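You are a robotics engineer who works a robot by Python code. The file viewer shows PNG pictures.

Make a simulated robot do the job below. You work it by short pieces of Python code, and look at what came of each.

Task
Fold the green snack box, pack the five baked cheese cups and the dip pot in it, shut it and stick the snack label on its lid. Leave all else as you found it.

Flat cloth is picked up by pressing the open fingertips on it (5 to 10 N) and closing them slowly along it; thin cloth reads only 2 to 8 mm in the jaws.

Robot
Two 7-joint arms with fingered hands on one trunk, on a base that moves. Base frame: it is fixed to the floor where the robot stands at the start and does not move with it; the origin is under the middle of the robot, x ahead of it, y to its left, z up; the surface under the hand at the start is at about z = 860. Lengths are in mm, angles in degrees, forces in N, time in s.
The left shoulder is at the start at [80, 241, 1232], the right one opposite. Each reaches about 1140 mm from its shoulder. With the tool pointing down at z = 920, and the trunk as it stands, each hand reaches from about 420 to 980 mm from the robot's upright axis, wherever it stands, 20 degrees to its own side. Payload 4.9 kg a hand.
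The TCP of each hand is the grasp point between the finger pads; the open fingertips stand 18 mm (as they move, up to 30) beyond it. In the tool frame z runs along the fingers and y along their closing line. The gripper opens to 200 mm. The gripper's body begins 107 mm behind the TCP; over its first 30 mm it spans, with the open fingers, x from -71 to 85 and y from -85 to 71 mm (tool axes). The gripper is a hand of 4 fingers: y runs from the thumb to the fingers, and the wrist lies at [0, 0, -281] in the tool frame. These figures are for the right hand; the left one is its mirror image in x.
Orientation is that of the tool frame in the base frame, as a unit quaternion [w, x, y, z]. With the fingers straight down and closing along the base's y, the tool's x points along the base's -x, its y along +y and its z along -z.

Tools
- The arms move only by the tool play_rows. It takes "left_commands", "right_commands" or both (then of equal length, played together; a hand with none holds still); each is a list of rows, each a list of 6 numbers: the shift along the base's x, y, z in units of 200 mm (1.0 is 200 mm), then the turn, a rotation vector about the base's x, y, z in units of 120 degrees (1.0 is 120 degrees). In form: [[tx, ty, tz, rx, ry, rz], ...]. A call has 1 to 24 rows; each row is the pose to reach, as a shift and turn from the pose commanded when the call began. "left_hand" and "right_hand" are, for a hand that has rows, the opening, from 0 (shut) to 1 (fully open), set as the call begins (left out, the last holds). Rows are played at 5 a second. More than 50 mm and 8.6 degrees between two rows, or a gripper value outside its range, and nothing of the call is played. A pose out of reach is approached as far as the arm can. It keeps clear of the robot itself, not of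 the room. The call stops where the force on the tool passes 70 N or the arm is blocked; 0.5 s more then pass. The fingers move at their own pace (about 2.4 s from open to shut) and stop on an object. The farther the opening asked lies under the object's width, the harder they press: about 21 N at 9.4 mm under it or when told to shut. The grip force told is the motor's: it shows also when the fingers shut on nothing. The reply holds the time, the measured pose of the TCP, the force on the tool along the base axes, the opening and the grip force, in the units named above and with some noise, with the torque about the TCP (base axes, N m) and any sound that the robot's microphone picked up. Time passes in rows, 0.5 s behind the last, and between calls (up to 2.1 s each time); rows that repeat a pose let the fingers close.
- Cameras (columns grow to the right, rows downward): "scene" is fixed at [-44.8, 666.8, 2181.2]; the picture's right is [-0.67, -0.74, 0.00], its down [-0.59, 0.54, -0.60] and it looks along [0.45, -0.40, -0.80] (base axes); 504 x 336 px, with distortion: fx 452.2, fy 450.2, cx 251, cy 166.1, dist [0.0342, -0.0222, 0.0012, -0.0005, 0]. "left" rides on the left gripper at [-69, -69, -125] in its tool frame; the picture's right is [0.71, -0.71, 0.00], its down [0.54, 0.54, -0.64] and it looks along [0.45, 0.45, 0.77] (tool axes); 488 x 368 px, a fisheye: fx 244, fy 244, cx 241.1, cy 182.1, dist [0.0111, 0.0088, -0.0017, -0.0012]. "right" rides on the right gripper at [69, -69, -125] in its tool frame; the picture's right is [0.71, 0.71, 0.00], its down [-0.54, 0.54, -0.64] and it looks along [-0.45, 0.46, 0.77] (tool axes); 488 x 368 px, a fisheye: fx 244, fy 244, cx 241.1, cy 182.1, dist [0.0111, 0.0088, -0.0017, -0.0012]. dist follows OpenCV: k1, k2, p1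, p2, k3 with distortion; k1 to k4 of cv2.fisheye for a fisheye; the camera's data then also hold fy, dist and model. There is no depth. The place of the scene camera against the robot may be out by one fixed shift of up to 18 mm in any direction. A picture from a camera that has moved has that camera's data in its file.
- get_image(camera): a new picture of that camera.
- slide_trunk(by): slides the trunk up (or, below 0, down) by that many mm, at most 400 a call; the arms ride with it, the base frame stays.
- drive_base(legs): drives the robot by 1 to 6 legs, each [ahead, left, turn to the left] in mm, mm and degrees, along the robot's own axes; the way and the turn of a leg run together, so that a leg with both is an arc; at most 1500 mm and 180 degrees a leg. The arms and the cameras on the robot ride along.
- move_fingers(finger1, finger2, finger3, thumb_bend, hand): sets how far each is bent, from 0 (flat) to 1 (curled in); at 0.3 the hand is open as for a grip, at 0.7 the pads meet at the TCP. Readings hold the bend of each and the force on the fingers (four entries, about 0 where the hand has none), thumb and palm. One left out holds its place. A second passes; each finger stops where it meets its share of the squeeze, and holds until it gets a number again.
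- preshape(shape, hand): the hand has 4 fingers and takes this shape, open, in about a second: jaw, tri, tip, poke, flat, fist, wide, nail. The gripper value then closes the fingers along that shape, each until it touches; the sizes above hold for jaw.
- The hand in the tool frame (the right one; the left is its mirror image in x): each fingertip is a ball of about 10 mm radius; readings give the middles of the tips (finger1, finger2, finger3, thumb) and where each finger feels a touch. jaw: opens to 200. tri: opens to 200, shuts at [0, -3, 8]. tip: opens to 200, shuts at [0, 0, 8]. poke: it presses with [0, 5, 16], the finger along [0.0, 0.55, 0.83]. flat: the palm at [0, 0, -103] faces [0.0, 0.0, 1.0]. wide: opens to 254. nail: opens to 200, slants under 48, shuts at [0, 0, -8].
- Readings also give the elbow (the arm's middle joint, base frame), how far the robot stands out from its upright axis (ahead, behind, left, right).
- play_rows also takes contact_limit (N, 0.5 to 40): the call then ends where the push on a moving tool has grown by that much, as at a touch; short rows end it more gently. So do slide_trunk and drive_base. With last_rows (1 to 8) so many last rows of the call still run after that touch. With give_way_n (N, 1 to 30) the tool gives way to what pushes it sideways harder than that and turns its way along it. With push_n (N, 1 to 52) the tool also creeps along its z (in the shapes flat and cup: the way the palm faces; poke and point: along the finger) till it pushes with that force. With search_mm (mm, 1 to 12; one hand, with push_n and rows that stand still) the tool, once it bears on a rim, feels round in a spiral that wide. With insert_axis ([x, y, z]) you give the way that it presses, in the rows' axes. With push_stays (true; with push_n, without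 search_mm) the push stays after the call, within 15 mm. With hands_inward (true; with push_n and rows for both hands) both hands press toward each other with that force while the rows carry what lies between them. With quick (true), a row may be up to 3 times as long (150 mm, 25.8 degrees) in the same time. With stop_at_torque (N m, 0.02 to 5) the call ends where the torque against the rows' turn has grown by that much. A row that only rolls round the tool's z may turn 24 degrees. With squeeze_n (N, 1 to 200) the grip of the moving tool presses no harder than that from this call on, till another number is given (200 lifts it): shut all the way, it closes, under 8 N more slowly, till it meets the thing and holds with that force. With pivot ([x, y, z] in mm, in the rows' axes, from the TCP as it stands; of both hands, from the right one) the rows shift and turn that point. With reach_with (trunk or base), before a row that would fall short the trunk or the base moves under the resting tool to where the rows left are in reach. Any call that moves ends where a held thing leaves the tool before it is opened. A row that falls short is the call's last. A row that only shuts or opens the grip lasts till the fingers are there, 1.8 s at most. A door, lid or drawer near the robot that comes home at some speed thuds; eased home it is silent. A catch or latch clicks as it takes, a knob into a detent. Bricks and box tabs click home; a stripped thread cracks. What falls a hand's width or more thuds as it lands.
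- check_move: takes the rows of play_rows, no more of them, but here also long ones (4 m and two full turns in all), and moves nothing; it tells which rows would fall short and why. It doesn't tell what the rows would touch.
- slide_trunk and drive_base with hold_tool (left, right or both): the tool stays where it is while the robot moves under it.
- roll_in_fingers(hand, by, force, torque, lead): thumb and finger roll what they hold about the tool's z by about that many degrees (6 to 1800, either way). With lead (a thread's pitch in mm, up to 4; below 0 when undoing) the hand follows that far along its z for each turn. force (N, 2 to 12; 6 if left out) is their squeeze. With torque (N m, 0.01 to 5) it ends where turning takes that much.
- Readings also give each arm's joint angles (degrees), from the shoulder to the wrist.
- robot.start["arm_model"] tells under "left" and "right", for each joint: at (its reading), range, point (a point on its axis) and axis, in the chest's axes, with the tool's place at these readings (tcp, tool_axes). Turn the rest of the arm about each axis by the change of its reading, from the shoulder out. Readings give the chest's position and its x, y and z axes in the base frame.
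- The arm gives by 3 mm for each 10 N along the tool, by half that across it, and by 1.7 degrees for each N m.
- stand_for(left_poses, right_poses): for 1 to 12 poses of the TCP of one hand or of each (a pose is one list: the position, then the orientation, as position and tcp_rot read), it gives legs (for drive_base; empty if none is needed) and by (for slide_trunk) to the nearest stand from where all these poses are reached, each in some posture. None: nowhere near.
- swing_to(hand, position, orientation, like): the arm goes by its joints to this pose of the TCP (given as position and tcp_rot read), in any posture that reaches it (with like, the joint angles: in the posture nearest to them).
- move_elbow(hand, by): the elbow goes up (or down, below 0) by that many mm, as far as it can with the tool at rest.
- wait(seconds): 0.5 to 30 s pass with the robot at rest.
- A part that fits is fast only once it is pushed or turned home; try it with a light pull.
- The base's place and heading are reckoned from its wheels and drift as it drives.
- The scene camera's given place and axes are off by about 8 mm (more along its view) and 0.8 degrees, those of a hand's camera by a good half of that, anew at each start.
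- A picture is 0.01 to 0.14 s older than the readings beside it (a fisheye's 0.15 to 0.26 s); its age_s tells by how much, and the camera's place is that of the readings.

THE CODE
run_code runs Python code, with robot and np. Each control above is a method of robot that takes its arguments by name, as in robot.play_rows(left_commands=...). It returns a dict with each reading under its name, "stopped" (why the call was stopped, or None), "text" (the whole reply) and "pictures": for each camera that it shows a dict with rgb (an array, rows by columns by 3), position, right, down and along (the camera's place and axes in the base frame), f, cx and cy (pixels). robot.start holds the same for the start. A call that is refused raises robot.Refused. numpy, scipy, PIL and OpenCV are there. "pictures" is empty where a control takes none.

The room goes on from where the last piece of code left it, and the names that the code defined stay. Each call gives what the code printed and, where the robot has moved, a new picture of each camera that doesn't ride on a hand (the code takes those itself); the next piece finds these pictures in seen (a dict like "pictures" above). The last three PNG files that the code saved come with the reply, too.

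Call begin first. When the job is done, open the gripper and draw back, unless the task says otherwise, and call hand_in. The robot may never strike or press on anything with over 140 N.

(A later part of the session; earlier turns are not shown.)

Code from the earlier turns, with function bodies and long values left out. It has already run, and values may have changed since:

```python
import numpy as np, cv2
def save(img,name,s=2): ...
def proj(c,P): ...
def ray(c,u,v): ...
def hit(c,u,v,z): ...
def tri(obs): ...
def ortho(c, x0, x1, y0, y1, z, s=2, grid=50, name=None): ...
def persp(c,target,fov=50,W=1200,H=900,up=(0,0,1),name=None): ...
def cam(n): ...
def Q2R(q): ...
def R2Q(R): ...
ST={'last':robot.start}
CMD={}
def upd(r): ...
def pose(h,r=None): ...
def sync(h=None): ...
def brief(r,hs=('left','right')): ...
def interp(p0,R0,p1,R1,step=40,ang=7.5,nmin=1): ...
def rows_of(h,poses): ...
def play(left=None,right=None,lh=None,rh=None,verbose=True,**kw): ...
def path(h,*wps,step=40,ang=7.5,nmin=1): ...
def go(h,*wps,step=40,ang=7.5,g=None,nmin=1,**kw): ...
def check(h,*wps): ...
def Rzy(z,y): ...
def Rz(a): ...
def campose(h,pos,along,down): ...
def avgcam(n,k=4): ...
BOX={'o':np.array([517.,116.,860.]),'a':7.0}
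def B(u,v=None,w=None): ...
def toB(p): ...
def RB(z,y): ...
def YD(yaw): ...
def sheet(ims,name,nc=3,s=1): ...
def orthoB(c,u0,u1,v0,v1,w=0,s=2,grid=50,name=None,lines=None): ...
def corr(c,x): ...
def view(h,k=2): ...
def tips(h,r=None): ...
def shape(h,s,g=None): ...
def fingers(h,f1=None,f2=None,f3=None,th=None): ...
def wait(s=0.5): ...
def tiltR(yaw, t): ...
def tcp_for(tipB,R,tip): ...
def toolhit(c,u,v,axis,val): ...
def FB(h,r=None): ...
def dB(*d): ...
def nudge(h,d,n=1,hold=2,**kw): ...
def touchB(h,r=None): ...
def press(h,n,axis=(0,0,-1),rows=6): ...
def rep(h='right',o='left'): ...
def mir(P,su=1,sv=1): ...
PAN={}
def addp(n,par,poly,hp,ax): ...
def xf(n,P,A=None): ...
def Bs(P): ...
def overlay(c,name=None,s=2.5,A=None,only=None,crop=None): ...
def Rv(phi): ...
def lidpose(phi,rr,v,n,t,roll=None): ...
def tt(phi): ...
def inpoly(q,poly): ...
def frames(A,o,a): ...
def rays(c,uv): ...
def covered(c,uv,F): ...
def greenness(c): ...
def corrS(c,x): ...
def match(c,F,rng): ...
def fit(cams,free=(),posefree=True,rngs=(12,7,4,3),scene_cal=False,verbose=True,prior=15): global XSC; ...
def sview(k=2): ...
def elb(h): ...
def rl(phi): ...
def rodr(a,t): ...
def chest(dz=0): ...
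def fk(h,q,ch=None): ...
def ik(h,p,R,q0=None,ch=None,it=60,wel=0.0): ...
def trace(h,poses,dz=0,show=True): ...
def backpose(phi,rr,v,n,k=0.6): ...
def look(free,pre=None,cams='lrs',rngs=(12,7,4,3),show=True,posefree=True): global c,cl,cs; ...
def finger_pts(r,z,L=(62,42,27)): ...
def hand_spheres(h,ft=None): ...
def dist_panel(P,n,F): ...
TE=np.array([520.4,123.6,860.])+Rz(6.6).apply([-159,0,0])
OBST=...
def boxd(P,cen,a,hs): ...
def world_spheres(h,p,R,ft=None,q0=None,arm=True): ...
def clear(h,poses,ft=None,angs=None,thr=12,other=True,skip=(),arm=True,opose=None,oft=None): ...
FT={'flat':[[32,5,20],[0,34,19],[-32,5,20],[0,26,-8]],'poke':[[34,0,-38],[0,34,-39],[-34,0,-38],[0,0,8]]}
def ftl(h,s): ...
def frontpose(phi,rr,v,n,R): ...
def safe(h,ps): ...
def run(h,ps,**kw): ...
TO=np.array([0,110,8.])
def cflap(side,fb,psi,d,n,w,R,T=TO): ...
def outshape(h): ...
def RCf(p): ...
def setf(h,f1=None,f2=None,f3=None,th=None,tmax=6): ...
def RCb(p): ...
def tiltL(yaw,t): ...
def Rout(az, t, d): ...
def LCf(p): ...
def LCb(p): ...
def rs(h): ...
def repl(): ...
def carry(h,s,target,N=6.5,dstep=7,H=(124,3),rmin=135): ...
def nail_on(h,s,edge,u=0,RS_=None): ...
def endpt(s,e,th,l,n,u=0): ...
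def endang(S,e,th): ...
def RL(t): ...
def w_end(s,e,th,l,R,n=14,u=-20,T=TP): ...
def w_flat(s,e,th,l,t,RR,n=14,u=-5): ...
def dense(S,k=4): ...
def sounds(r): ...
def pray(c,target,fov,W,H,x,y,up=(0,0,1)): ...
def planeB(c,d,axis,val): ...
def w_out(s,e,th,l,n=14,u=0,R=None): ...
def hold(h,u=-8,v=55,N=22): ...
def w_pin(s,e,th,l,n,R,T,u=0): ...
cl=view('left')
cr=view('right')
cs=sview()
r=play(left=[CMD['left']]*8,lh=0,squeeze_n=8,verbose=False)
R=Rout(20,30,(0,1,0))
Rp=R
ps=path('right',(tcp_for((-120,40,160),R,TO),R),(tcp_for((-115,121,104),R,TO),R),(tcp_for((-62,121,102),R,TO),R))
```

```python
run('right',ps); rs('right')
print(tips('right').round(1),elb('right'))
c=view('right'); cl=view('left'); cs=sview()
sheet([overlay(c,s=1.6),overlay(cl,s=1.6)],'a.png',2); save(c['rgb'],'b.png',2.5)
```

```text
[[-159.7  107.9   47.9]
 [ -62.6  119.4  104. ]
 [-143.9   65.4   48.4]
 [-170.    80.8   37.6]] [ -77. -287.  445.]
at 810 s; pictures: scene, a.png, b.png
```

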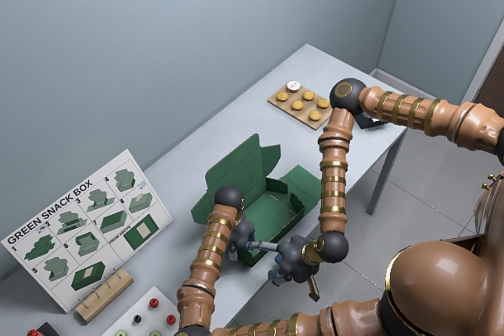

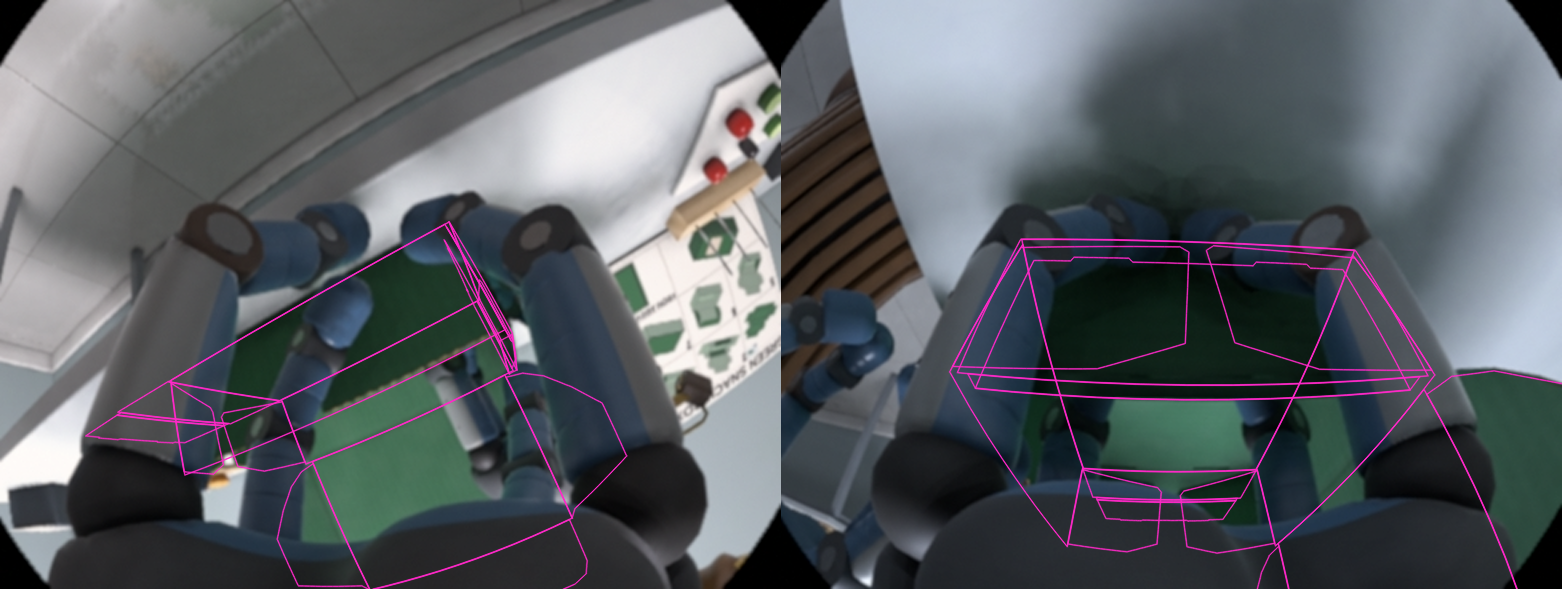

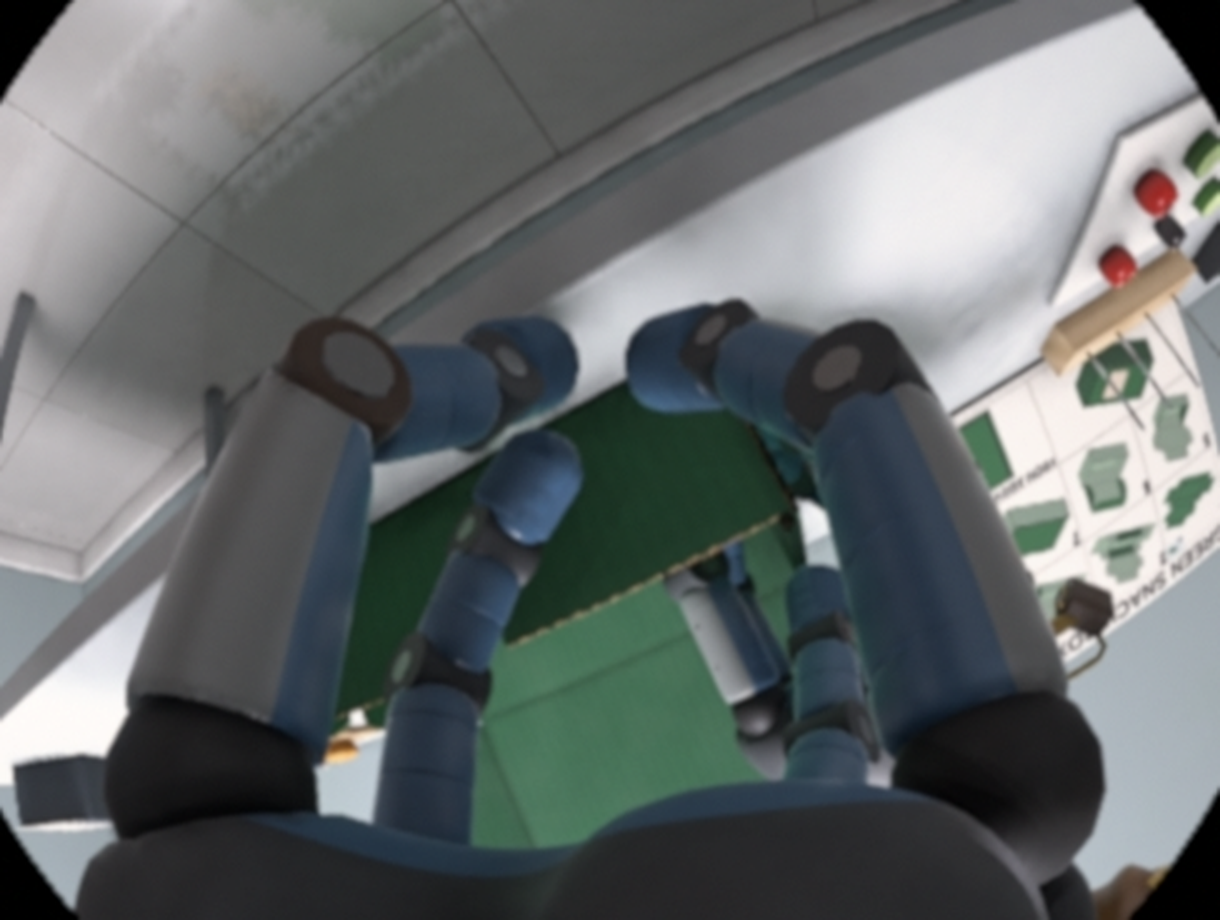

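```python
def rep2(h,i): print(tips(h)[i].round(1),'F',FB(h).round(1),'touch',(touchB(h) or [None]*4)[i],'| other',FB('left' if h=='right' else 'right').round(1),ST['last']['stopped'],[s for s in sounds(ST['last'])])
nudge('right',(4,0,0))
r=nudge('right',(0,0,-16),n=16,hold=0,contact_limit=2); rep2('right',1); wait(.5); rep2('right',1)
```

```text
[-57.  120.9  92.6] F [-0.9 -0.4  2.1] touch [-57.3 121.3  84.3] | other [ 0.5 -0.1  0.9] stopped in row 14 (right hand): the force on the tool changed by as much as was asked; the commanded pose now lies on the row's line, as far along as the tool got ["stopped in row 14 (right hand): the force on the tool changed by as much as was asked; the commanded pose now lies on the row's line, as far along as the tool got"]
[-57.  120.3  92.9] F [0.3 0.1 2.5] touch [-57.5 121.6  82.7] | other [ 0.   0.1 -0.1] None []
at 814 s; pictures: scene
```

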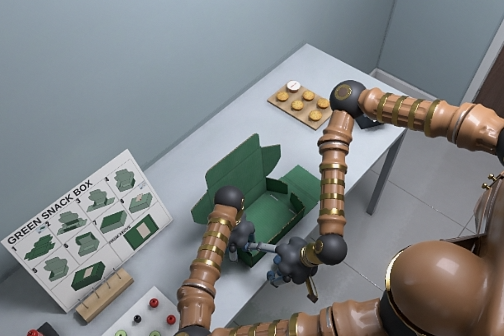

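```python
for k in range(9):
    r=nudge('right',(0,0,-2),n=1,hold=3); rep2('right',1)
    if sounds(r) or FB('right')[2]>26: break
print(ST['last']['right_bend'],ST['last']['right_finger forces'])
```

```text
[-57.8 119.1  91.7] F [ 0.  -0.3  3. ] touch [-57.5 119.7  83.9] | other [ 0.1 -0.1 -0.1] None []
[-56.4 119.   92.7] F [-1.   0.   4.2] touch [-57.  119.5  84.7] | other [ 0.7  0.1 -0. ] None []
[-58.2 120.5  91.7] F [-0.3 -0.1  6.1] touch [-58.5 121.2  84.6] | other [ 0.2  0.1 -0.1] None []
[-58.8 120.   91.8] F [ 0.3 -0.4  7.2] touch [-58.2 120.8  84.3] | other [0.3 0.4 0.1] None []
[-56.  120.3  90.2] F [-0.8 -0.8  8.4] touch [-55.7 121.4  83.6] | other [ 0.5  0.4 -0. ] None []
[-56.4 121.3  90.9] F [-2.8 -1.4  9.3] touch [-56.9 122.5  84.3] | other [0.6 0.7 0.1] None []
[-57.8 120.1  89.5] F [-3.2 -2.2 11.3] touch [-58.  120.3  83. ] | other [ 0.8  0.7 -0.3] None []
[-57.1 121.8  89.9] F [-3.7 -2.3 11.7] touch [-57.  122.2  84.1] | other [0.8 1.2 0.2] None []
[-56.1 123.1  90.5] F [-4.4 -2.7 12.1] touch [-56.4 123.2  82.4] | other [0.9 1.7 0.2] None []
[0.65, 0.25, 0.65, 0.65] [0.1, 12.6, 0.0, 0.0, 0.0, 0.1]
at 825 s; pictures: scene
```

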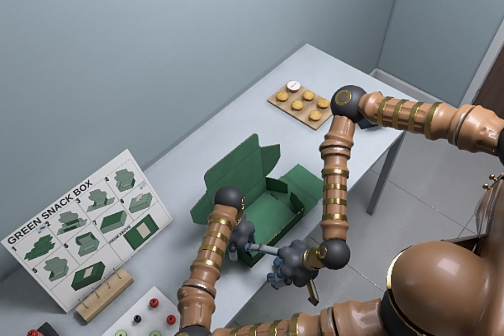

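```python
nudge('right',(0,-3,0),n=2); rep2('right',1)
def lrep(): 
    t=touchB('left'); print('L w',ST['last']['left_grip_width'],'ff',ST['last']['left_finger forces'],'tips v',tips('left')[:,1].round(1),'F',FB('left').round(1),sounds(ST['last']))
for g,sq in [(0.15,8),(0.13,8),(0.11,8),(0.09,8),(0,8),(0,20)]:
    r=play(left=[CMD['left']]*7,lh=g,squeeze_n=sq,verbose=False); lrep(); rep2('right',1)
```

```text
[-56.1 119.4  89.4] F [-4.2 -1.8 12.5] touch [-55.9 121.5  82.3] | other [0.8 1.5 0.1] None []
L w 30.6 ff [0.0, 0.1, 0.1, 0.1, 0.0, 0.1] tips v [140.2 105.8 107.5 142.1] F [ 0.1  0.3 -0.5] []
[-54.2 119.8  89. ] F [-2.9 -1.3 11.8] touch [-54.4 122.1  82.7] | other [ 0.1  0.3 -0.5] None []
L w 25.6 ff [0.1, 0.0, 0.0, 0.1, 0.0, 0.0] tips v [139.1 107.7 108.7 140.4] F [-0.3  0.1 -0.1] ['stopped in row 7 (left hand): the held thing left the tool; the commanded pose is now the measured one']
[-58.2 117.7  87.6] F [-2.5 -1.6 11.5] touch [-58.7 121.5  81.6] | other [-0.3  0.1 -0.1] stopped in row 7 (left hand): the held thing left the tool; the commanded pose is now the measured one ['stopped in row 7 (left hand): the held thing left the tool; the commanded pose is now the measured one']
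L w 24.0 ff [3.4, 0.9, 2.0, 0.0, 2.1, 0.0] tips v [136.  111.7 110.9 137.5] F [ 0.   0.9 -0. ] []
[-60.3 114.3  84.6] F [ 0.5 -1.9  5.8] touch [-55.9 121.6  81.3] | other [ 0.   0.9 -0. ] None []
L w 24.7 ff [5.4, 2.6, 4.9, 0.0, 3.9, 0.0] tips v [135.1 111.4 112.5 137.2] F [-0.4  2.4  0.1] []
[-60.3 114.3  84.5] F [ 0.4 -2.5  5.9] touch [-55.  121.2  81.4] | other [-0.4  2.4  0.1] None []
L w 24.7 ff [5.8, 2.7, 5.3, 0.0, 4.0, 0.0] tips v [135.  110.7 112.4 137.1] F [-0.5  1.8 -0. ] []
[-60.3 114.3  84.5] F [ 0.4 -2.2  5.5] touch [-55.3 120.7  82.4] | other [-0.5  1.8 -0. ] None []
L w 24.4 ff [13.9, 10.7, 14.6, 0.0, 13.0, 0.0] tips v [134.7 111.3 110.4 133.9] F [-0.4  1.6 -0.1] []
[-60.3 114.1  84.7] F [ 0.2 -2.5  5.8] touch [-56.1 121.3  82.2] | other [-0.4  1.6 -0.1] None []
at 837 s; pictures: scene
```

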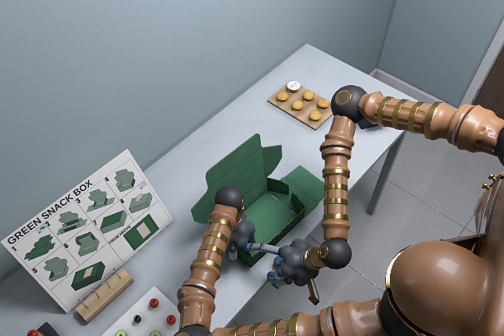

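```python
r=nudge('right',(0,0,30),n=6); rep2('right',1); rs('right')
for g,sq in [(0.13,8),(0.16,8),(0.2,8)]:
    r=play(left=[CMD['left']]*7,lh=g,squeeze_n=sq,verbose=False); lrep()
print([l for t in ST['log'][-30:] for l in t.split('\n') if not l.startswith(('left','right','time','trunk','robot','stands','chest'))])
```

```text
[-66.2 115.6 105. ] F [-0.   0.5  0.1] touch None | other [ 0.  -0.  -0.4] None []
L w 25.8 ff [2.4, 2.4, 2.8, 0.1, 2.8, 0.0] tips v [135.8 110.4 110.7 134.1] F [ 0.  -0.  -0.3] []
L w 32.7 ff [0.1, 0.1, 0.4, 0.0, 0.0, 0.0] tips v [139.2 103.2 103.8 140.8] F [ 0.1 -0.1 -0.3] []
L w 40.6 ff [0.0, 0.1, 0.4, 0.0, 0.0, 0.1] tips v [143.2  99.6 101.7 143.9] F [ 0.1 -0.3  0.1] []
["stopped in row 14 (right hand): the force on the tool changed by as much as was asked; the commanded pose now lies on the row's line, as far along as the tool got", 'stopped in row 7 (left hand): the held thing left the tool; the commanded pose is now the measured one']
at 846 s; pictures: scene
```

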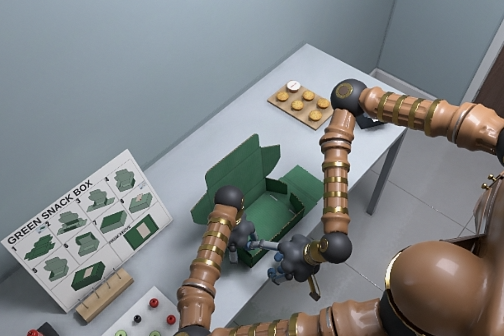

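```python
print(touchB('left'))
# camera pose candidates: look at the left inner wall bottom from the right
best=[]
for pos,tg in [((-30,-10,150),(-30,119,10)),((-20,0,130),(-30,119,10)),((-40,20,120),(-43,119,5))]:
    for down in [(0,0,1),(0,0,-1),(1,0,0),(-1,0,0),(1,0,1),(-1,0,1)]:
        for dz in [0,25]:
            al=np.array(tg,float)-pos; al/=np.linalg.norm(al)
            p,R=campose('right',B(pos),dB(*al),dB(*down))
            if dz: 
                continue
            print(pos,down,toB(p).round(0),Rz(-BOX['a']).apply(R.apply([0,0,1])).round(2),end=' ')
            clear('right',[(p,R)],ft=ftl('right','poke'),oft=ST['last']['left_fingertips'])
```

```text
[None, None, array([ 17. , 111.5,  18.5]), None]
(-30, -10, 150) (0, 0, 1) [-30.  93.  30.] [-0.    0.05 -1.  ] right n 1 joint margin (8, 0) | other-palm -60@0, other-wrist -51@0, other-neck -31@0, other-f3p -30@0, other-thT -23@0, other-f2p -21@0, other-thd -21@0, other-f3m -18@0, other-f1T -17@0, front-f1m -12@0, iL-f2T -10@0, iL-f3T -10@0, other-thp -10@0, cfL-f2d -10@0, eL-f2d -10@0, eL-f3d -10@0
(-30, -10, 150) (0, 0, -1) [-30. 102.  37.] [ 0.    0.99 -0.13] right n 1 joint margin (7, 0) | cfR-neck -34@0, other-thd -31@0, table-f3m -30@0, table-f2m -30@0, table-f3p -25@0, table-f2p -25@0, other-thm -25@0, base-palm -17@0, cfR-wrist -15@0, front-palm -15@0, table-palm -14@0, other-thT -14@0, base-f2p -13@0, base-f3p -13@0, table-f3d -11@0, table-f2d -11@0
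(-30, -10, 150) (1, 0, 0) [-36.  97.  33.] [-0.64  0.52 -0.56] right n 1 joint margin (0, 0) | tuck-fore -31@0, lid-neck -30@0, lid-fore -29@0, other-f1m -29@0, other-f1p -29@0, other-thd -26@0, other-palm -22@0, other-f1d -19@0, back-palm -18@0, other-thT -18@0, table-f3m -18@0, lid-palm -17@0, other-f1T -14@0, other-thm -13@0, dR-fore -13@0, base-f3m -12@0
(-30, -10, 150) (-1, 0, 0) [-24.  97.  33.] [ 0.64  0.52 -0.56] right n 1 joint margin (-75, 0) | other-thm -31@0, other-thp -27@0, other-thT -20@0, other-thd -19@0, table-f2m -18@0, front-palm -15@0, base-f2d -10@0, front-f2m -9@0, base-f2m -8@0, table-f2d -8@0, iL-f3d -8@0, table-f2p -8@0, cfL-f3d -7@0, eL-f3d -6@0, front-f2d -5@0, eL-f3m -4@0
(-30, -10, 150) (1, 0, 1) [-35.  95.  31.] [-0.53  0.25 -0.81] right n 1 joint margin (0, 0) | other-palm -48@0, tuck-wrist -39@0, lid-neck -28@0, other-f1p -26@0, tuck-fore -26@0, lid-wrist -25@0, other-f1T -25@0, other-thd -23@0, other-f3d -22@0, tuck-neck -22@0, other-f2p -22@0, other-thT -21@0, other-f1d -20@0, other-f3m -15@0, other-f3T -12@0, other-thm -10@0
(-30, -10, 150) (-1, 0, 1) [-25.  95.  31.] [ 0.53  0.25 -0.81] right n 1 joint margin (3, 0) | other-palm -28@0, other-f3m -24@0, other-thT -23@0, other-thp -21@0, other-thd -18@0, other-thm -18@0, other-f3p -15@0, other-f3d -11@0, front-f2d -10@0, iL-f3T -9@0, cfL-f3T -5@0, eL-f3d -5@0, cfL-f3d -5@0, eL-f3T -5@0, other-f1T -2@0, front-f2T -1@0
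(-20, 0, 130) (0, 0, 1) [-29. 107.  14.] [-0.01  0.08 -1.  ] right n 1 joint margin (8, 0) | other-palm -63@0, other-wrist -53@0, other-neck -36@0, other-thd -29@0, other-f3m -23@0, other-f3p -22@0, other-f1T -19@0, other-thT -15@0, other-fore -14@0, other-thm -13@0, front-f1m -12@0, eL-f2T -10@0, other-f2p -10@0, cfL-f2T -10@0, cfL-f3T -10@0, front-f1p -9@0
(-20, 0, 130) (0, 0, -1) [-30. 115.  22.] [-0.08  0.99 -0.09] right n 1 joint margin (3, 0) | table-palm -35@0, table-f3p -33@0, table-f2p -33@0, cfR-wrist -32@0, table-f2m -29@0, table-f3m -29@0, table-f3d -28@0, other-thm -28@0, table-f2d -28@0, cbR-wrist -24@0, base-palm -24@0, other-thd -22@0, other-f1m -20@0, cfR-neck -15@0, base-f2T -10@0, base-f3T -10@0
(-20, 0, 130) (1, 0, 0) [-35. 111.  18.] [-0.69  0.51 -0.52] right n 1 joint margin (0, 0) | lid-fore -40@0, tuck-fore -36@0, lid-neck -34@0, other-palm -31@0, table-f3m -31@0, table-f3p -29@0, table-f3d -27@0, other-thd -25@0, back-palm -24@0, other-f2m -21@0, other-f1p -20@0, other-f1m -20@0, other-thm -19@0, lid-palm -15@0, other-f2d -13@0, cbL-f2p -13@0
(-20, 0, 130) (-1, 0, 0) [-24. 112.  17.] [ 0.6   0.57 -0.57] right n 1 joint margin (-77, 0) | table-f2m -31@0, other-thp -31@0, table-f2d -23@0, other-thm -23@0, table-f2p -22@0, front-palm -21@0, other-thd -20@0, other-thT -14@0, iL-thT -10@0, base-f2d -10@0, iL-f3T -10@0, eL-f3d -7@0, iL-thd -7@0, cfL-f3T -6@0, cfL-f3d -5@0, eL-f3T -4@0
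(-20, 0, 130) (1, 0, 1) [-34. 109.  16.] [-0.56  0.25 -0.79] right n 1 joint margin (0, 0) | other-palm -48@0, tuck-fore -35@0, lid-neck -34@0, other-f1p -28@0, tuck-wrist -28@0, lid-wrist -28@0, other-thd -23@0, other-f3T -23@0, other-f3d -22@0, other-f1T -19@0, other-neck -18@0, other-thm -16@0, other-f1d -16@0, lid-palm -12@0, other-thT -11@0, other-f2p -10@0
(-20, 0, 130) (-1, 0, 1) [-25. 109.  15.] [ 0.49  0.3  -0.82] right n 1 joint margin (6, 0) | other-palm -36@0, other-f3m -30@0, other-f3d -26@0, other-thd -23@0, other-thp -20@0, other-f3p -19@0, other-thT -16@0, other-thm -12@0, front-f2d -10@0, other-f1T -9@0, iL-thT -9@0, eL-f3T -7@0, cfL-f3T -7@0, base-thT -5@0, iL-thd -4@0, table-thT -2@0
(-40, 20, 120) (0, 0, 1) [-43. 119.  -4.] [-0.    0.01 -1.  ] right n 1 joint margin (8, 0) | other-palm -52@0, other-wrist -52@0, other-neck -42@0, other-fore -36@0, table-thT -22@0, other-thm -22@0, other-thd -16@0, other-f3T -14@0, other-f3d -10@0, base-thd -10@0, front-f1d -10@0, other-f3p -9@0, front-f1m -9@0, table-thd -9@0, other-f3m -8@0, iL-thd -7@0
(-40, 20, 120) (0, 0, -1) [-43. 128.   4.] [-0.03  0.99 -0.16] right n 1 joint margin (6, 0) | table-palm -43@0, cfR-wrist -39@0, table-f3p -31@0, table-f2p -31@0, table-f2d -27@0, table-f3d -26@0, table-f3T -25@0, table-f2T -24@0, front-palm -24@0, other-f1T -18@0, base-palm -17@0, table-f2m -14@0, table-f3m -14@0, other-f1m -12@0, cfR-neck -11@0, cfL-thd -10@0
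(-40, 20, 120) (1, 0, 0) [-49. 123.   0.] [-0.66  0.49 -0.57] right n 1 joint margin (0, 0) | lid-fore -36@0, lid-neck -34@0, other-palm -32@0, table-f3p -30@0, table-f3d -29@0, other-f2p -24@0, other-f2m -24@0, tuck-fore -22@0, table-f3m -18@0, other-thm -18@0, table-f3T -16@0, table-thT -15@0, cbL-f2p -13@0, eL-f2p -13@0, iL-f2p -13@0, other-f1p -12@0
(-40, 20, 120) (-1, 0, 0) [-38. 123.  -0.] [ 0.63  0.51 -0.59] right n 1 joint margin (-105, 0) | table-f2p -28@0, table-f2d -27@0, table-f2m -20@0, front-palm -19@0, table-thT -15@0, table-f2T -15@0, iL-thm -12@0, other-thp -11@0, iL-thd -9@0, eL-thd -9@0, cfL-thd -9@0, other-thm -8@0, base-f2T -7@0, other-f1T -6@0, other-thd -6@0, base-thd -5@0
(-40, 20, 120) (1, 0, 1) [-48. 121.  -2.] [-0.55  0.22 -0.8 ] right n 1 joint margin (35, 0) | other-palm -50@0, lid-wrist -44@0, other-neck -39@0, tuck-wrist -31@0, other-thm -25@0, sL-palm -23@0, other-f1p -23@0, lid-neck -22@0, tuck-fore -21@0, table-f3d -21@0, table-f3m -20@0, iL-palm -20@0, lid-fore -20@0, table-thT -19@0, other-f2d -17@0, other-f2T -17@0
(-40, 20, 120) (-1, 0, 1) [-38. 121.  -2.] [ 0.53  0.24 -0.82] right n 1 joint margin (5, 0) | other-thp -23@0, other-palm -22@0, table-thT -19@0, table-f2d -19@0, table-f2m -19@0, front-f1p -13@0, iL-thm -12@0, other-thm -11@0, other-thd -10@0, other-f3d -10@0, iL-thd -10@0, front-f2T -8@0, base-thd -8@0, eL-thd -6@0, other-f3m -6@0, front-palm -6@0
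at 846 s; pictures: none, as the robot has not moved
```

```python
t=tips('right')[1]; nudge('right',(-58-t[0],120.5-t[1],0),n=2)
r=nudge('right',(0,0,-18),n=18,hold=0,contact_limit=2); wait(.5); rep2('right',1)
for k in range(6):
    r=nudge('right',(0,0,-2),n=1,hold=2); rep2('right',1)
lrep(); print(touchB('left'))
```

```text
[-58.8 121.6  91.6] F [-0.1 -0.2  0.9] touch [-59.6 123.1  84.3] | other [-0.  -0.3  0.6] None []
[-57.4 122.3  91.4] F [-0.6 -0.6  2.3] touch [-58.6 123.2  84.4] | other [ 0.1 -0.6  0.2] None []
[-57.2 121.7  93.2] F [-1.  -0.3  3.1] touch [-57.8 123.4  84.8] | other [ 0. -0.  0.] None []
[-57.7 121.9  93. ] F [-1.5 -0.3  4.3] touch [-58.9 123.2  84.9] | other [ 0.  -0.2 -0. ] None []
[-58.3 122.7  90. ] F [-2.1 -1.1  5.5] touch [-58.6 122.9  83.6] | other [ 0.3 -0.1 -0.3] None []
[-58.5 122.5  91.5] F [-2.9 -1.3  7.4] touch [-56.9 123.4  84.2] | other [ 0.  -0.3 -0.3] None []
[-56.6 122.   92.3] F [-3.8 -1.8  8.5] touch [-57.  124.1  84.8] | other [-0.  -0.4  0.5] None []
L w 40.3 ff [0.0, 0.1, 0.3, 0.1, 0.0, 0.0] tips v [143.   99.4 101.6 143.8] F [-0.  -0.4  0.5] []
[None, None, array([ 16.3, 110.3,  17.2]), None]
at 855 s; pictures: scene
```

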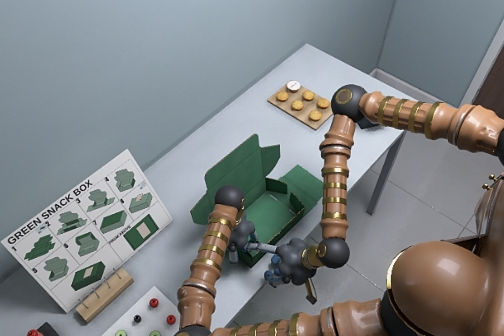

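```python
r=nudge('right',(-2,-3,-4),n=3,hold=2); rep2('right',1)
for g in [0.183,0.166,0.149,0.132,0.115,0.098]:
    r=play(left=[CMD['left']]*5,lh=g,squeeze_n=12,verbose=False); lrep(); print('   ',touchB('left')); print('   ',end='');rep2('right',1)
```

```text
[-58.  120.8  89.9] F [-2.5 -1.4  9.3] touch [-58.1 122.6  83.5] | other [ 0.2 -0.2 -0.3] None []
L w 36.2 ff [0.0, 0.0, 0.2, 0.0, 0.1, 0.0] tips v [141.6 101.5 102.4 142.5] F [ 0.1  0.  -0.2] ['stopped in row 5 (left hand): the held thing left the tool; the commanded pose is now the measured one']
    None
   [-56.5 119.9  90.1] F [-2.3 -0.6  9.1] touch [-56.7 123.6  84. ] | other [ 0.1  0.  -0.2] stopped in row 5 (left hand): the held thing left the tool; the commanded pose is now the measured one ['stopped in row 5 (left hand): the held thing left the tool; the commanded pose is now the measured one']
L w 33.0 ff [0.0, 0.0, 0.2, 0.0, 0.1, 0.0] tips v [140.1 103.  104.8 141.4] F [-0.3 -0.3 -0.1] []
    None
   [-56.4 119.8  90. ] F [ 0.7 -0.4  4. ] touch [-56.9 123.9  84.1] | other [-0.3 -0.3 -0.1] None []
L w 28.8 ff [0.7, 0.0, 0.2, 0.0, 0.0, 0.0] tips v [138.3 105.1 106.8 139. ] F [-0.3  1.1  0.2] []
    [array([-20.6, 129.3,  20.7]), None, None, None]
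   [-56.5 119.6  90.2] F [ 0.4 -0.9  4.2] touch [-57.5 122.9  83.7] | other [-0.3  1.1  0.2] None []
L w 29.5 ff [2.3, 0.5, 1.1, 0.0, 0.9, 0.0] tips v [138.5 112.3 111.8 139.3] F [0.1 0.3 0.1] ['stopped in row 2 (left hand): the held thing left the tool; the commanded pose is now the measured one']
    [array([-19.4, 130.5,  22.5]), array([-16.7, 120.9,  24.3]), array([  7.9, 120. ,  24.3]), array([  8.1, 129.5,  22.4])]
   [-59.1 118.6  88.4] F [ 0.7 -1.1  4.5] touch [-59.1 121.9  82.6] | other [0.1 0.3 0.1] stopped in row 2 (left hand): the held thing left the tool; the commanded pose is now the measured one ['stopped in row 2 (left hand): the held thing left the tool; the commanded pose is now the measured one']
L w 27.1 ff [3.2, 1.8, 1.3, 0.0, 1.4, 0.1] tips v [137.9 112.2 111.8 138.3] F [-0.6  1.7 -0.2] []
    [array([-18.5, 128.9,  22.3]), array([-15.3, 119.9,  24.3]), array([  8. , 119.9,  23.4]), array([  7.4, 129.1,  23.3])]
   [-59.1 118.5  88.4] F [ 0.6 -0.8  3. ] touch [-60.  122.3  82.7] | other [-0.6  1.7 -0.2] None []
L w 26.4 ff [4.6, 3.7, 2.8, 0.0, 3.0, 0.0] tips v [137.2 113.1 112.6 137.4] F [-0.9  1.3 -0.1] []
    [array([-17.2, 129.5,  23.2]), array([-15.3, 120.7,  24.4]), array([  8. , 120. ,  23.6]), array([  5.9, 128.9,  23.2])]
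   [-59.1 118.4  88.4] F [ 0.9 -1.   3.3] touch [-59.9 122.4  82.1] | other [-0.9  1.3 -0.1] None []
at 864 s; pictures: scene
```

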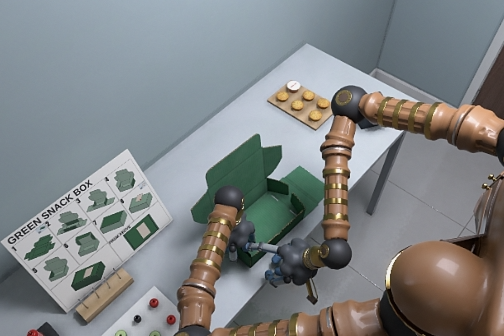

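```python
import collections
keys=collections.Counter(l.split(':')[0][:40] for t in ST['log'] for l in t.split('\n'))
print(keys)
r=play(left=[CMD['left']]*5,lh=0,squeeze_n=12,verbose=False); lrep()
r=nudge('right',(0,0,20),n=4); rep2('right',1); rs('right'); print(touchB('left'))
```

```text
Counter({'time': 322, 'left_position': 322, 'left_tcp_rot': 322, 'left_wrist_force': 322, 'left_moment': 322, 'left_grip_width': 322, 'left_gripper_force': 322, 'left_shape': 322, 'left_bend': 322, 'left_finger forces': 322, 'left_fingertips': 322, 'left_joint angles': 322, 'left_elbow': 322, 'right_position': 322, 'right_tcp_rot': 322, 'right_wrist_force': 322, 'right_moment': 322, 'right_grip_width': 322, 'right_gripper_force': 322, 'right_shape': 322, 'right_bend': 322, 'right_finger forces': 322, 'right_fingertips': 322, 'right_joint angles': 322, 'right_elbow': 322, 'trunk travel left (down, up)': 322, 'robot x, y, heading': 322, 'stands out': 322, 'chest position': 322, 'chest axes': 322, 'left_touch': 206, 'right_touch': 201, 'left_mean force': 171, 'right_mean force': 171, 'right joints allow a turn about the tool': 164, "left joints allow a turn about the tool'": 158, 'right_still pressing with': 103, 'left_still pressing with': 89, 'stopped in row 7 (left hand)': 6, 'stopped in row 6 (right hand)': 4, 'stopped in row 9 (right hand)': 3, 'stopped in row 8 (right hand)': 2, 'stopped in row 2 (left hand)': 2, 'stopped in row 3 (left hand)': 2, 'stopped in row 6 (left hand)': 2, 'stopped in row 10 (left hand)': 2, 'stopped in row 11 (right hand)': 1, 'stopped in row 7 (right hand)': 1, 'stopped in row 9 (left hand)': 1, 'stopped in row 10 (right hand)': 1, 'stopped in row 14 (right hand)': 1, 'stopped in row 15 (right hand)': 1, 'stopped in row 5 (left hand)': 1})
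L w 26.7 ff [5.0, 3.8, 3.2, 0.0, 3.1, 0.0] tips v [137.2 113.  112.5 137.3] F [-1.3  1.1 -0.1] []
[-62.9 117.2 102.3] F [ 0.  -0.3  0.3] touch None | other [-0.3  0.2  0.2] None []
[array([-16.8, 129.6,  21.6]), array([-13.7, 120.4,  22.8]), array([  8.5, 120.7,  21.4]), array([  7.4, 129.2,  21.9])]
at 868 s; pictures: scene
```

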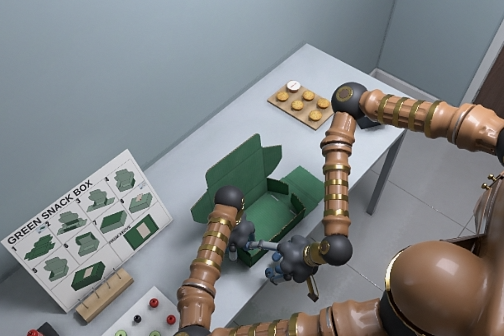

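```python
BOX['o']=B(0,2.5,0)
oft=ST['last']['left_fingertips']
for az,t in [(0,30),(-10,30),(10,30),(0,20),(10,20)]:
    R=Rout(az,t,(0,1,0))
    ps=path('right',(tcp_for((-80,130,108),Rp,TO),Rp),(tcp_for((-95,145,100),R,TO),R),(tcp_for((-90,145,72),R,TO),R),(tcp_for((-70,143,72),R,TO),R))
    print(az,t,end=' '); clear('right',ps,ft=ftl('right','out'),oft=oft)
```

```text
0 30 right n 6 joint margin (18, 3) | other-f2T -2@5, eL-f2T 6@5, eL-f2d 6@5, other-f2d 7@5, cfL-f2T 7@5, cfL-f2d 9@5, sL-f2d 9@5, sL-f2T 11@5
-10 30 right n 7 joint margin (16, 4) | other-f2T -2@6, eL-f2T 6@6, other-f2d 6@6, cfL-f2T 7@6, eL-f2d 8@6, table-f1T 9@6, cfL-f2d 11@6, sL-f2T 11@6, sL-f2d 11@6
10 30 right n 5 joint margin (21, 2) | other-f2T -2@4, eL-f2d 4@4, eL-f2T 6@4, cfL-f2d 7@4, sL-f2d 7@4, cfL-f2T 7@4, other-f2d 8@4, front-f2d 10@4, table-f3T 11@4, sL-f2T 11@4
0 20 right n 6 joint margin (21, 3) | other-f2T -2@5, other-f2d 5@5, eL-f2T 6@5, eL-f2d 6@5, cfL-f2T 7@5, sL-f2d 9@5, cfL-f2d 9@5, sL-f2T 11@5
10 20 right n 5 joint margin (25, 0) | other-f2T -2@4, eL-f2d 5@4, eL-f2T 6@4, other-f2d 6@4, sL-f2d 7@4, cfL-f2d 7@4, cfL-f2T 7@4, sL-f2T 11@4, front-f2d 12@4
at 868 s; pictures: none, as the robot has not moved
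```

```python
R=Rout(0,25,(0,1,0))
ps=path('right',(tcp_for((-80,130,108),Rp,TO),Rp),(tcp_for((-95,145,100),R,TO),R),(tcp_for((-92,145,72),R,TO),R),(tcp_for((-72,144,72),R,TO),R),step=15)
run('right',ps); rs('right'); rep2('right',1)
r=nudge('right',(0,-12,0),n=12,hold=0,contact_limit=1.5); wait(.5); rep2('right',1)
for k in range(6):
    r=nudge('right',(0,-2,0),n=1,hold=2); rep2('right',1)
    if sounds(r) or FB('right')[1]>6: break
lrep()
```

```text
[-81.8 147.9  62.2] F [0.  0.2 0.2] touch None | other [0.1 0.1 0.1] None []
[-81.3 135.9  63.9] F [0.2 0.2 0.2] touch None | other [-0.4 -0.3  0. ] None []
[-81.4 137.2  62.1] F [-0.1  0.3 -0.1] touch [-82.2 127.5  68.8] | other [-0.9 -0.9 -0.2] None []
[-81.  135.4  64.4] F [-0.1  1.1  0.2] touch [-81.8 125.3  69.7] | other [-0.6 -1.6  0.2] None []
[-81.3 134.1  62.6] F [ 0.2  1.3 -0.2] touch [-82.6 125.8  67.8] | other [-0.3 -1.5 -0.3] None []
[-81.8 131.8  62.5] F [0.1 1.9 0.8] touch [-83.3 122.1  69. ] | other [-1.  -2.2  0.3] None []
[-80.8 130.1  65. ] F [-0.2  2.1  0.4] touch [-82.2 121.   70. ] | other [-0.6 -2.1  0.5] None []
[-82. 131.  64.] F [0.3 2.8 0.4] touch [-82.5 120.8  69.5] | other [-0.7 -3.2 -0.1] None []
L w 26.5 ff [5.8, 10.8, 4.4, 0.0, 6.6, 0.0] tips v [132.3 109.8 108.8 134. ] F [-0.7 -3.2 -0.1] []
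at 879 s; pictures: scene
```

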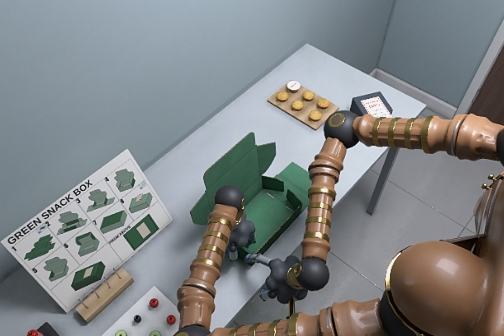

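```python
nudge('right',(0,14,0),n=4); nudge('right',(-30,0,0),n=3); rs('right')
print(ST['last']['right_fingertips'],ST['last']['right_bend'])
setf('right',f2=0.3)
print(ST['last']['right_fingertips'],ST['last']['right_bend'])
lrep(); print(touchB('left'))
```

```text
[[22.2, -0.2, 8.6], [4.2, 97.0, 11.4], [-23.1, 0.2, 8.4], [0.3, -21.8, 8.0]] [0.65, 0.35, 0.65, 0.65]
right tips [[22.0, -0.0, 9.0], [-0.0, 110.0, 8.0], [-23.0, 0.0, 8.0], [0.0, -22.0, 8.0]]
[[22.2, -0.2, 8.6], [-0.3, 109.6, 7.9], [-23.1, 0.2, 8.4], [0.3, -21.8, 8.0]] [0.65, 0.3, 0.65, 0.65]
L w 26.3 ff [5.5, 6.5, 3.0, 0.0, 4.0, 0.1] tips v [135.5 110.3 110.6 136. ] F [ 0.5 -0.1  0. ] []
[array([-16.8, 126.7,  21.7]), array([-14.6, 118.9,  24.1]), array([  6.8, 120. ,  22.3]), array([  7.2, 128. ,  21.9])]
at 886 s; pictures: scene
```

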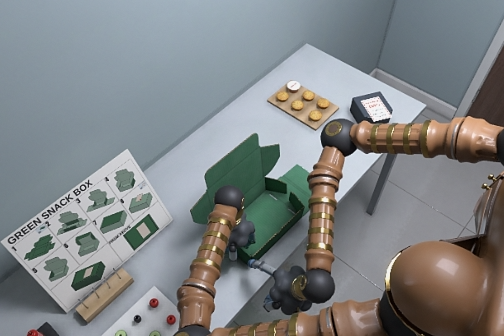

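```python
t=tips('right')[1]; print(t)
nudge('right',(-112-t[0],0,0),n=1,hold=0); nudge('right',(0,95-t[1],68-t[2]),n=3)
r=nudge('right',(12,0,0),n=4,hold=2); rep2('right',1)
for k in range(9):
    r=nudge('right',(2,0,0),n=1,hold=2); rep2('right',1)
    if sounds(r) or FB('right')[0]<-6 or tips('right')[1][0]>-87: break
lrep()
```

```text
[-102.21765122  136.01789474   71.68578327]
[-100.4   92.5   69.2] F [0. 0. 0.] touch None | other [ 0.1 -0.   0.2] None []
[-98.7  92.7  67.2] F [-0.4 -0.  -0.1] touch [-88.3  99.2  64. ] | other [0.2 0.5 0.1] None []
[-97.3  93.9  68.2] F [-1.7 -0.2 -0.4] touch [-86.5  99.4  64.9] | other [1.3 0.2 0.5] None []
[-95.6  91.9  66.3] F [-0.3  0.1 -0. ] touch [-85.1  98.6  63. ] | other [0.7 0.3 0.3] None []
[-92.2  94.   69.4] F [-2.2 -0.3 -0.2] touch [-82.1  99.8  65.3] | other [1.9 0.2 0.7] None []
[-91.7  93.   67.9] F [-2.8 -0.1  0.9] touch [-81.4  99.3  64.8] | other [ 2.8 -0.1 -0.3] None []
[-92.5  95.   63.7] F [-1.6 -0.3  0.6] touch [-82.9 100.3  59.7] | other [ 2.  -0.3  0.3] None []
[-89.5  95.3  69.2] F [-6.  -1.3 -0.7] touch [-77.8 100.9  64.2] | other [ 4.6 -0.3  3.3] None []
L w 25.5 ff [8.3, 9.3, 5.0, 0.0, 7.1, 0.0] tips v [134.9 111.1 110.9 136.2] F [ 4.6 -0.3  3.3] []
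at 897 s; pictures: scene
```

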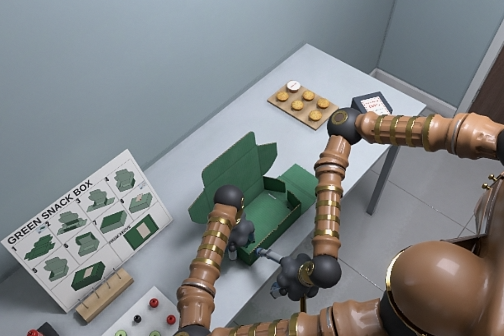

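```python
nudge('right',(-22,0,0),n=3); rs('right'); setf('right',f2=0.3)
R=Rout(0,28,(0,1,0)); Rq=R
go('right',(tcp_for((-112,110,102),R,TO),R),(tcp_for((-64,112,102),R,TO),R),step=15,verbose=False); rs('right')
def avgtip(h,i,n=5):
    T=[];F=[]
    for k in range(n): wait(0.5); T.append(tips(h)[i]); F.append(FB(h))
    return np.mean(T,0),np.mean(F,0)
prof=[]
for v in [112,115,118,121,124,127,130]:
    go('right',(tcp_for((-64,v,98),R,TO),R),step=10,verbose=False)
    go('right',(tcp_for((-64,v,84),R,TO),R),step=1,contact_limit=1.2,verbose=False)
    t,F=avgtip('right',1,4); prof.append((t,F)); print(v,t.round(1),F.round(1),(touchB('right') or [0,0])[1],ST['last']['right_bend'][1])
    nudge('right',(0,0,10),n=1,hold=0)
print(touchB('left'),tips('left').round(1))
```

```text
right tips [[22.0, -0.0, 9.0], [-1.0, 110.0, 8.0], [-23.0, 0.0, 8.0], [0.0, -22.0, 8.0]]
112 [-64.  113.3  88.3] [ 0.1 -0.3  0.3] [-63.4 119.4  83.1] 0.3
115 [-63.9 115.3  91.1] [ 0.2 -0.6  0.9] [-63.7 119.7  83.3] 0.29
118 [-65.  120.   92.5] [0.3 0.1 1.4] [-65.5 120.1  82.9] 0.3
121 [-62.2 120.6  92.1] [0.2 0.2 2. ] [-62.1 118.5  82.9] 0.3
124 [-63.5 124.2  90.6] [0.1 0.3 1.8] [-63.1 121.1  82.7] 0.3
127 [-64.6 128.6  89.7] [0.1 0.4 1.9] [-63.7 125.9  82.1] 0.3
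130 [-63.2 130.1  87.4] [0.3 0.7 1. ] [-65.4 126.7  80.6] 0.31
[array([-16.2, 127.3,  21.6]), array([-13.6, 119.7,  23.5]), array([  8.8, 118.7,  22.1]), array([  7.9, 127.2,  22.7])] [[-16.3 135.2  21.6]
 [-14.9 111.   23.8]
 [  8.4 111.4  22.1]
 [  7.9 135.8  23.2]]
at 946 s; pictures: scene
```

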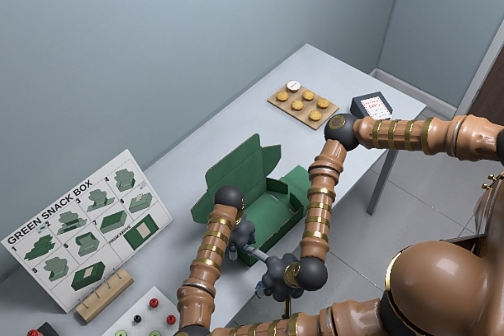

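```python
oft=ST['last']['left_fingertips']
for r_,z_ in [(110,8),(85,14),(72,15)]:
  for az,t in [(0,0),(0,10),(0,15),(20,10),(0,20)]:
    R=Rout(az,t,(0,1,0)); T=np.array([0,r_,z_]); ft=[[22,0,8],list(T),[-22,0,8],[0,-22,8]]
    print(r_,az,t,end=' '); clear('right',[(tcp_for((-66,120,92),R,T),R)],ft=ft,oft=oft,skip=('sL','eL','iL','cfL'))
```

```text
110 0 0 right n 1 joint margin (23, 0) | other-f2m -3@0, other-f2p 3@0, other-f2d 7@0, other-f2T 11@0
110 0 10 right n 1 joint margin (22, 0) | other-f2m 6@0, other-f2d 11@0, other-f2T 11@0
110 0 15 right n 1 joint margin (22, 0) | other-f2m 10@0, other-f2T 11@0
110 20 10 right n 1 joint margin (30, 0) | other-f2m 4@0, other-f2d 10@0, other-f2T 11@0
110 0 20 right n 1 joint margin (20, 0) | other-f2T 11@0
85 0 0 right n 1 joint margin (24, 0) | other-f2m -22@0, other-f2p -16@0, other-f2d -0@0, other-f2T 11@0
85 0 10 right n 1 joint margin (23, 0) | other-f2m -13@0, other-f2p -5@0, other-f2d 2@0, other-f2T 11@0
85 0 15 right n 1 joint margin (22, 0) | other-f2m -8@0, other-f2p 0@0, other-f2d 3@0, other-f2T 11@0
85 20 10 right n 1 joint margin (31, 0) | other-f2m -14@0, other-f2p -7@0, other-f2d 2@0, other-f2T 11@0
85 0 20 right n 1 joint margin (21, 0) | other-f2m -4@0, other-f2d 4@0, other-f2p 6@0, other-f2T 11@0
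72 0 0 right n 1 joint margin (24, 0) | other-f2m -30@0, other-f2p -24@0, other-f2d -1@0, other-f2T 11@0
72 0 10 right n 1 joint margin (23, 0) | other-f2m -21@0, other-f2p -14@0, other-f2d -0@0, other-f2T 11@0
72 0 15 right n 1 joint margin (23, 0) | other-f2m -16@0, other-f2p -8@0, other-f2d 0@0, other-f2T 11@0
72 20 10 right n 1 joint margin (31, 0) | other-f2m -21@0, other-f2p -15@0, other-f2d -0@0, other-f2T 11@0
72 0 20 right n 1 joint margin (21, 0) | other-f2m -11@0, other-f2p -3@0, other-f2d 1@0, other-f2T 11@0
at 946 s; pictures: none, as the robot has not moved
```

```python
r=play(left=[CMD['left']]*5,lh=0,squeeze_n=7,verbose=False); lrep()
R=Rout(0,3,(0,1,0)); Rq=R
ps=path('right',(tcp_for((-73,121,100),R,TO),R),step=10,ang=5)
clear('right',ps,ft=ftl('right','out'),oft=oft,skip=('sL','eL','iL','cfL')); run('right',ps); rs('right'); setf('right',f2=0.3)
t,F=avgtip('right',1,3); print(t); nudge('right',(-72-t[0],120.3-t[1],0))
r=nudge('right',(0,0,-12),n=12,hold=0,contact_limit=2); wait(.5); rep2('right',1)
for k in range(10):
    r=nudge('right',(0.5,0,-1.5),n=1,hold=2); rep2('right',1)
    t=tips('right')[1]
    if sounds(r) or FB('right')[2]>30 or t[2]<86: break
lrep(); print(ST['last']['right_bend'])
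```

```text
L w 26.2 ff [2.7, 2.6, 1.8, 0.0, 1.4, 0.0] tips v [136.3 110.5 110.2 136.7] F [ 0.1 -0.2  0.6] []
right n 6 joint margin (20, 0) | other-f2T 2@0, other-f2m 2@4, other-f2d 5@4
right tips [[22.0, -0.0, 9.0], [0.0, 110.0, 8.0], [-23.0, 0.0, 8.0], [0.0, -22.0, 8.0]]
[-73.55954418 119.02914191  99.63976044]
[-74.3 121.8  91.4] F [0.3 0.2 2.3] touch [-73.8 119.8  85.3] | other [0.2 0.8 0.9] None []
[-74.1 119.8  89.8] F [-0.2  0.5  3.4] touch [-74.2 118.8  82.3] | other [0.1 0.1 0.6] None []
[-72.8 121.2  90.5] F [-0.8  0.3  4.6] touch [-72.1 117.8  84. ] | other [0.2 0.6 0.7] None []
[-71.3 122.1  90. ] F [-1.6  0.7  5. ] touch [-68.7 120.2  83. ] | other [ 0.2 -0.   1. ] None []
[-70.7 120.9  90.5] F [-2.7  1.4  6.1] touch [-68.  119.1  83.6] | other [0.3 0.  0.1] None []
[-70.3 121.6  90.6] F [-1.3  1.2  9. ] touch [-66.  118.4  83.2] | other [-0.1 -0.2 -0. ] None []
[-70.4 122.2  90.1] F [-2.1  1.2  9.2] touch [-64.8 119.1  82. ] | other [ 0.2 -0.4  0.1] None []
[-69.1 121.   90.3] F [-3.2  1.  11.5] touch [-63.5 117.6  83.7] | other [ 0.6 -0.3  0. ] None []
[-68.3 120.4  89.5] F [-5.2  0.6 13.9] touch [-63.1 117.3  83.6] | other [ 0.9 -0.2 -0. ] None []
[-67.9 121.3  89. ] F [-5.8  0.  15.1] touch [-63.8 119.   82.7] | other [0.9 0.3 0.1] None ['heard: click, click, click, click']
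L w 26.1 ff [2.2, 1.9, 0.9, 0.0, 1.0, 0.1] tips v [134.  108.1 107.4 134.6] F [0.9 0.3 0.1] ['heard: click, click, click, click']
[0.65, 0.29, 0.65, 0.65]
at 968 s; pictures: scene
```

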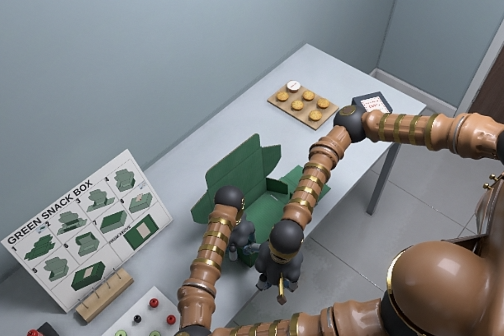

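```python
for k in range(2):
    r=nudge('right',(0.3,0,-1.5),n=1,hold=2); rep2('right',1)
r=nudge('right',(-6,0,30),n=8); rep2('right',1); rs('right')
for g in [0.16,0.25,0.35]:
    r=play(left=[CMD['left']]*6,lh=g,verbose=False); lrep(); print(touchB('left'))
```

```text
!! off by 6.5 right
[-65.7 121.6  88.9] F [-5.5  0.  16.4] touch [-63.3 119.4  82.7] | other [ 1.1  0.1 -0.1] None []
!! off by 6.0 right
[-66.9 122.6  89.1] F [-7.   0.1 17.9] touch [-63.9 121.4  81.8] | other [ 1.4  0.1 -0.1] None []
[-73.2 121.6 102.6] F [-0.1  0.   0. ] touch None | other [ 0.2 -0.3  0.1] None []
L w 30.8 ff [0.0, 0.2, 0.1, 0.0, 0.1, 0.0] tips v [134.9 105.2 104.8 136.3] F [-0.1 -0.2  0. ] []
None
L w 50.2 ff [0.0, 0.0, 0.0, 0.1, 0.0, 0.0] tips v [142.7  94.6  97.  145.2] F [-0.1  0.  -0.2] []
None
L w 70.7 ff [0.0, 0.0, 0.0, 0.1, 0.1, 0.1] tips v [151.1  88.3  90.2 153.3] F [-0.1 -0.1  0.2] []
None
at 979 s; pictures: scene
```

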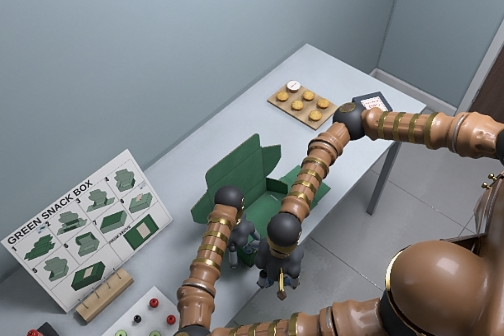

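```python
p,R=CMD['right']
ps=path('right',(p+dB(-15,0,40),R),(B(-130,-60,170),YD(-70)),(B(-110,-150,170),YD(-60)))
clear('right',ps,ft=ftl('right','out'),oft=ST['last']['left_fingertips']); run('right',ps)
rs('left'); r=play(left=[CMD['left']]*3,lh=0.28,squeeze_n=200,verbose=False)
p,R=CMD['left']; ps=path('left',(p+dB(0,0,100),R),(p+dB(-20,0,130),R),step=20); run('left',ps,contact_limit=3)
look(['front','back','cfR','cbR','dR','dL','lid'],pre={'sL':88,'iL':92})
```

```text
right n 10 joint margin (18, 9) | other-f2T -12@2, other-f2d -9@2, other-f2m 3@0
box [498.2 168.  860. ] 3.59 {'front': np.float64(90.1), 'back': np.float64(86.1), 'cfR': np.float64(83.7), 'cbR': np.float64(62.5), 'dR': np.float64(18.0), 'dL': np.float64(2.6), 'lid': np.float64(-1.3)} med res 0.47 {'iR': 55, 'cfL': 30, 'dL': 45, 'cbR': 21, 'cfR': 4, 'base': 111, 'front': 102, 'eL': 89, 'cbL': 19, 'back': 6, 'dR': 60, 'sL': 23, 'tuck': 52, 'eR': 31, 'lid': 4, 'sR': 2}
at 991 s; pictures: scene, a.png, b.png
```

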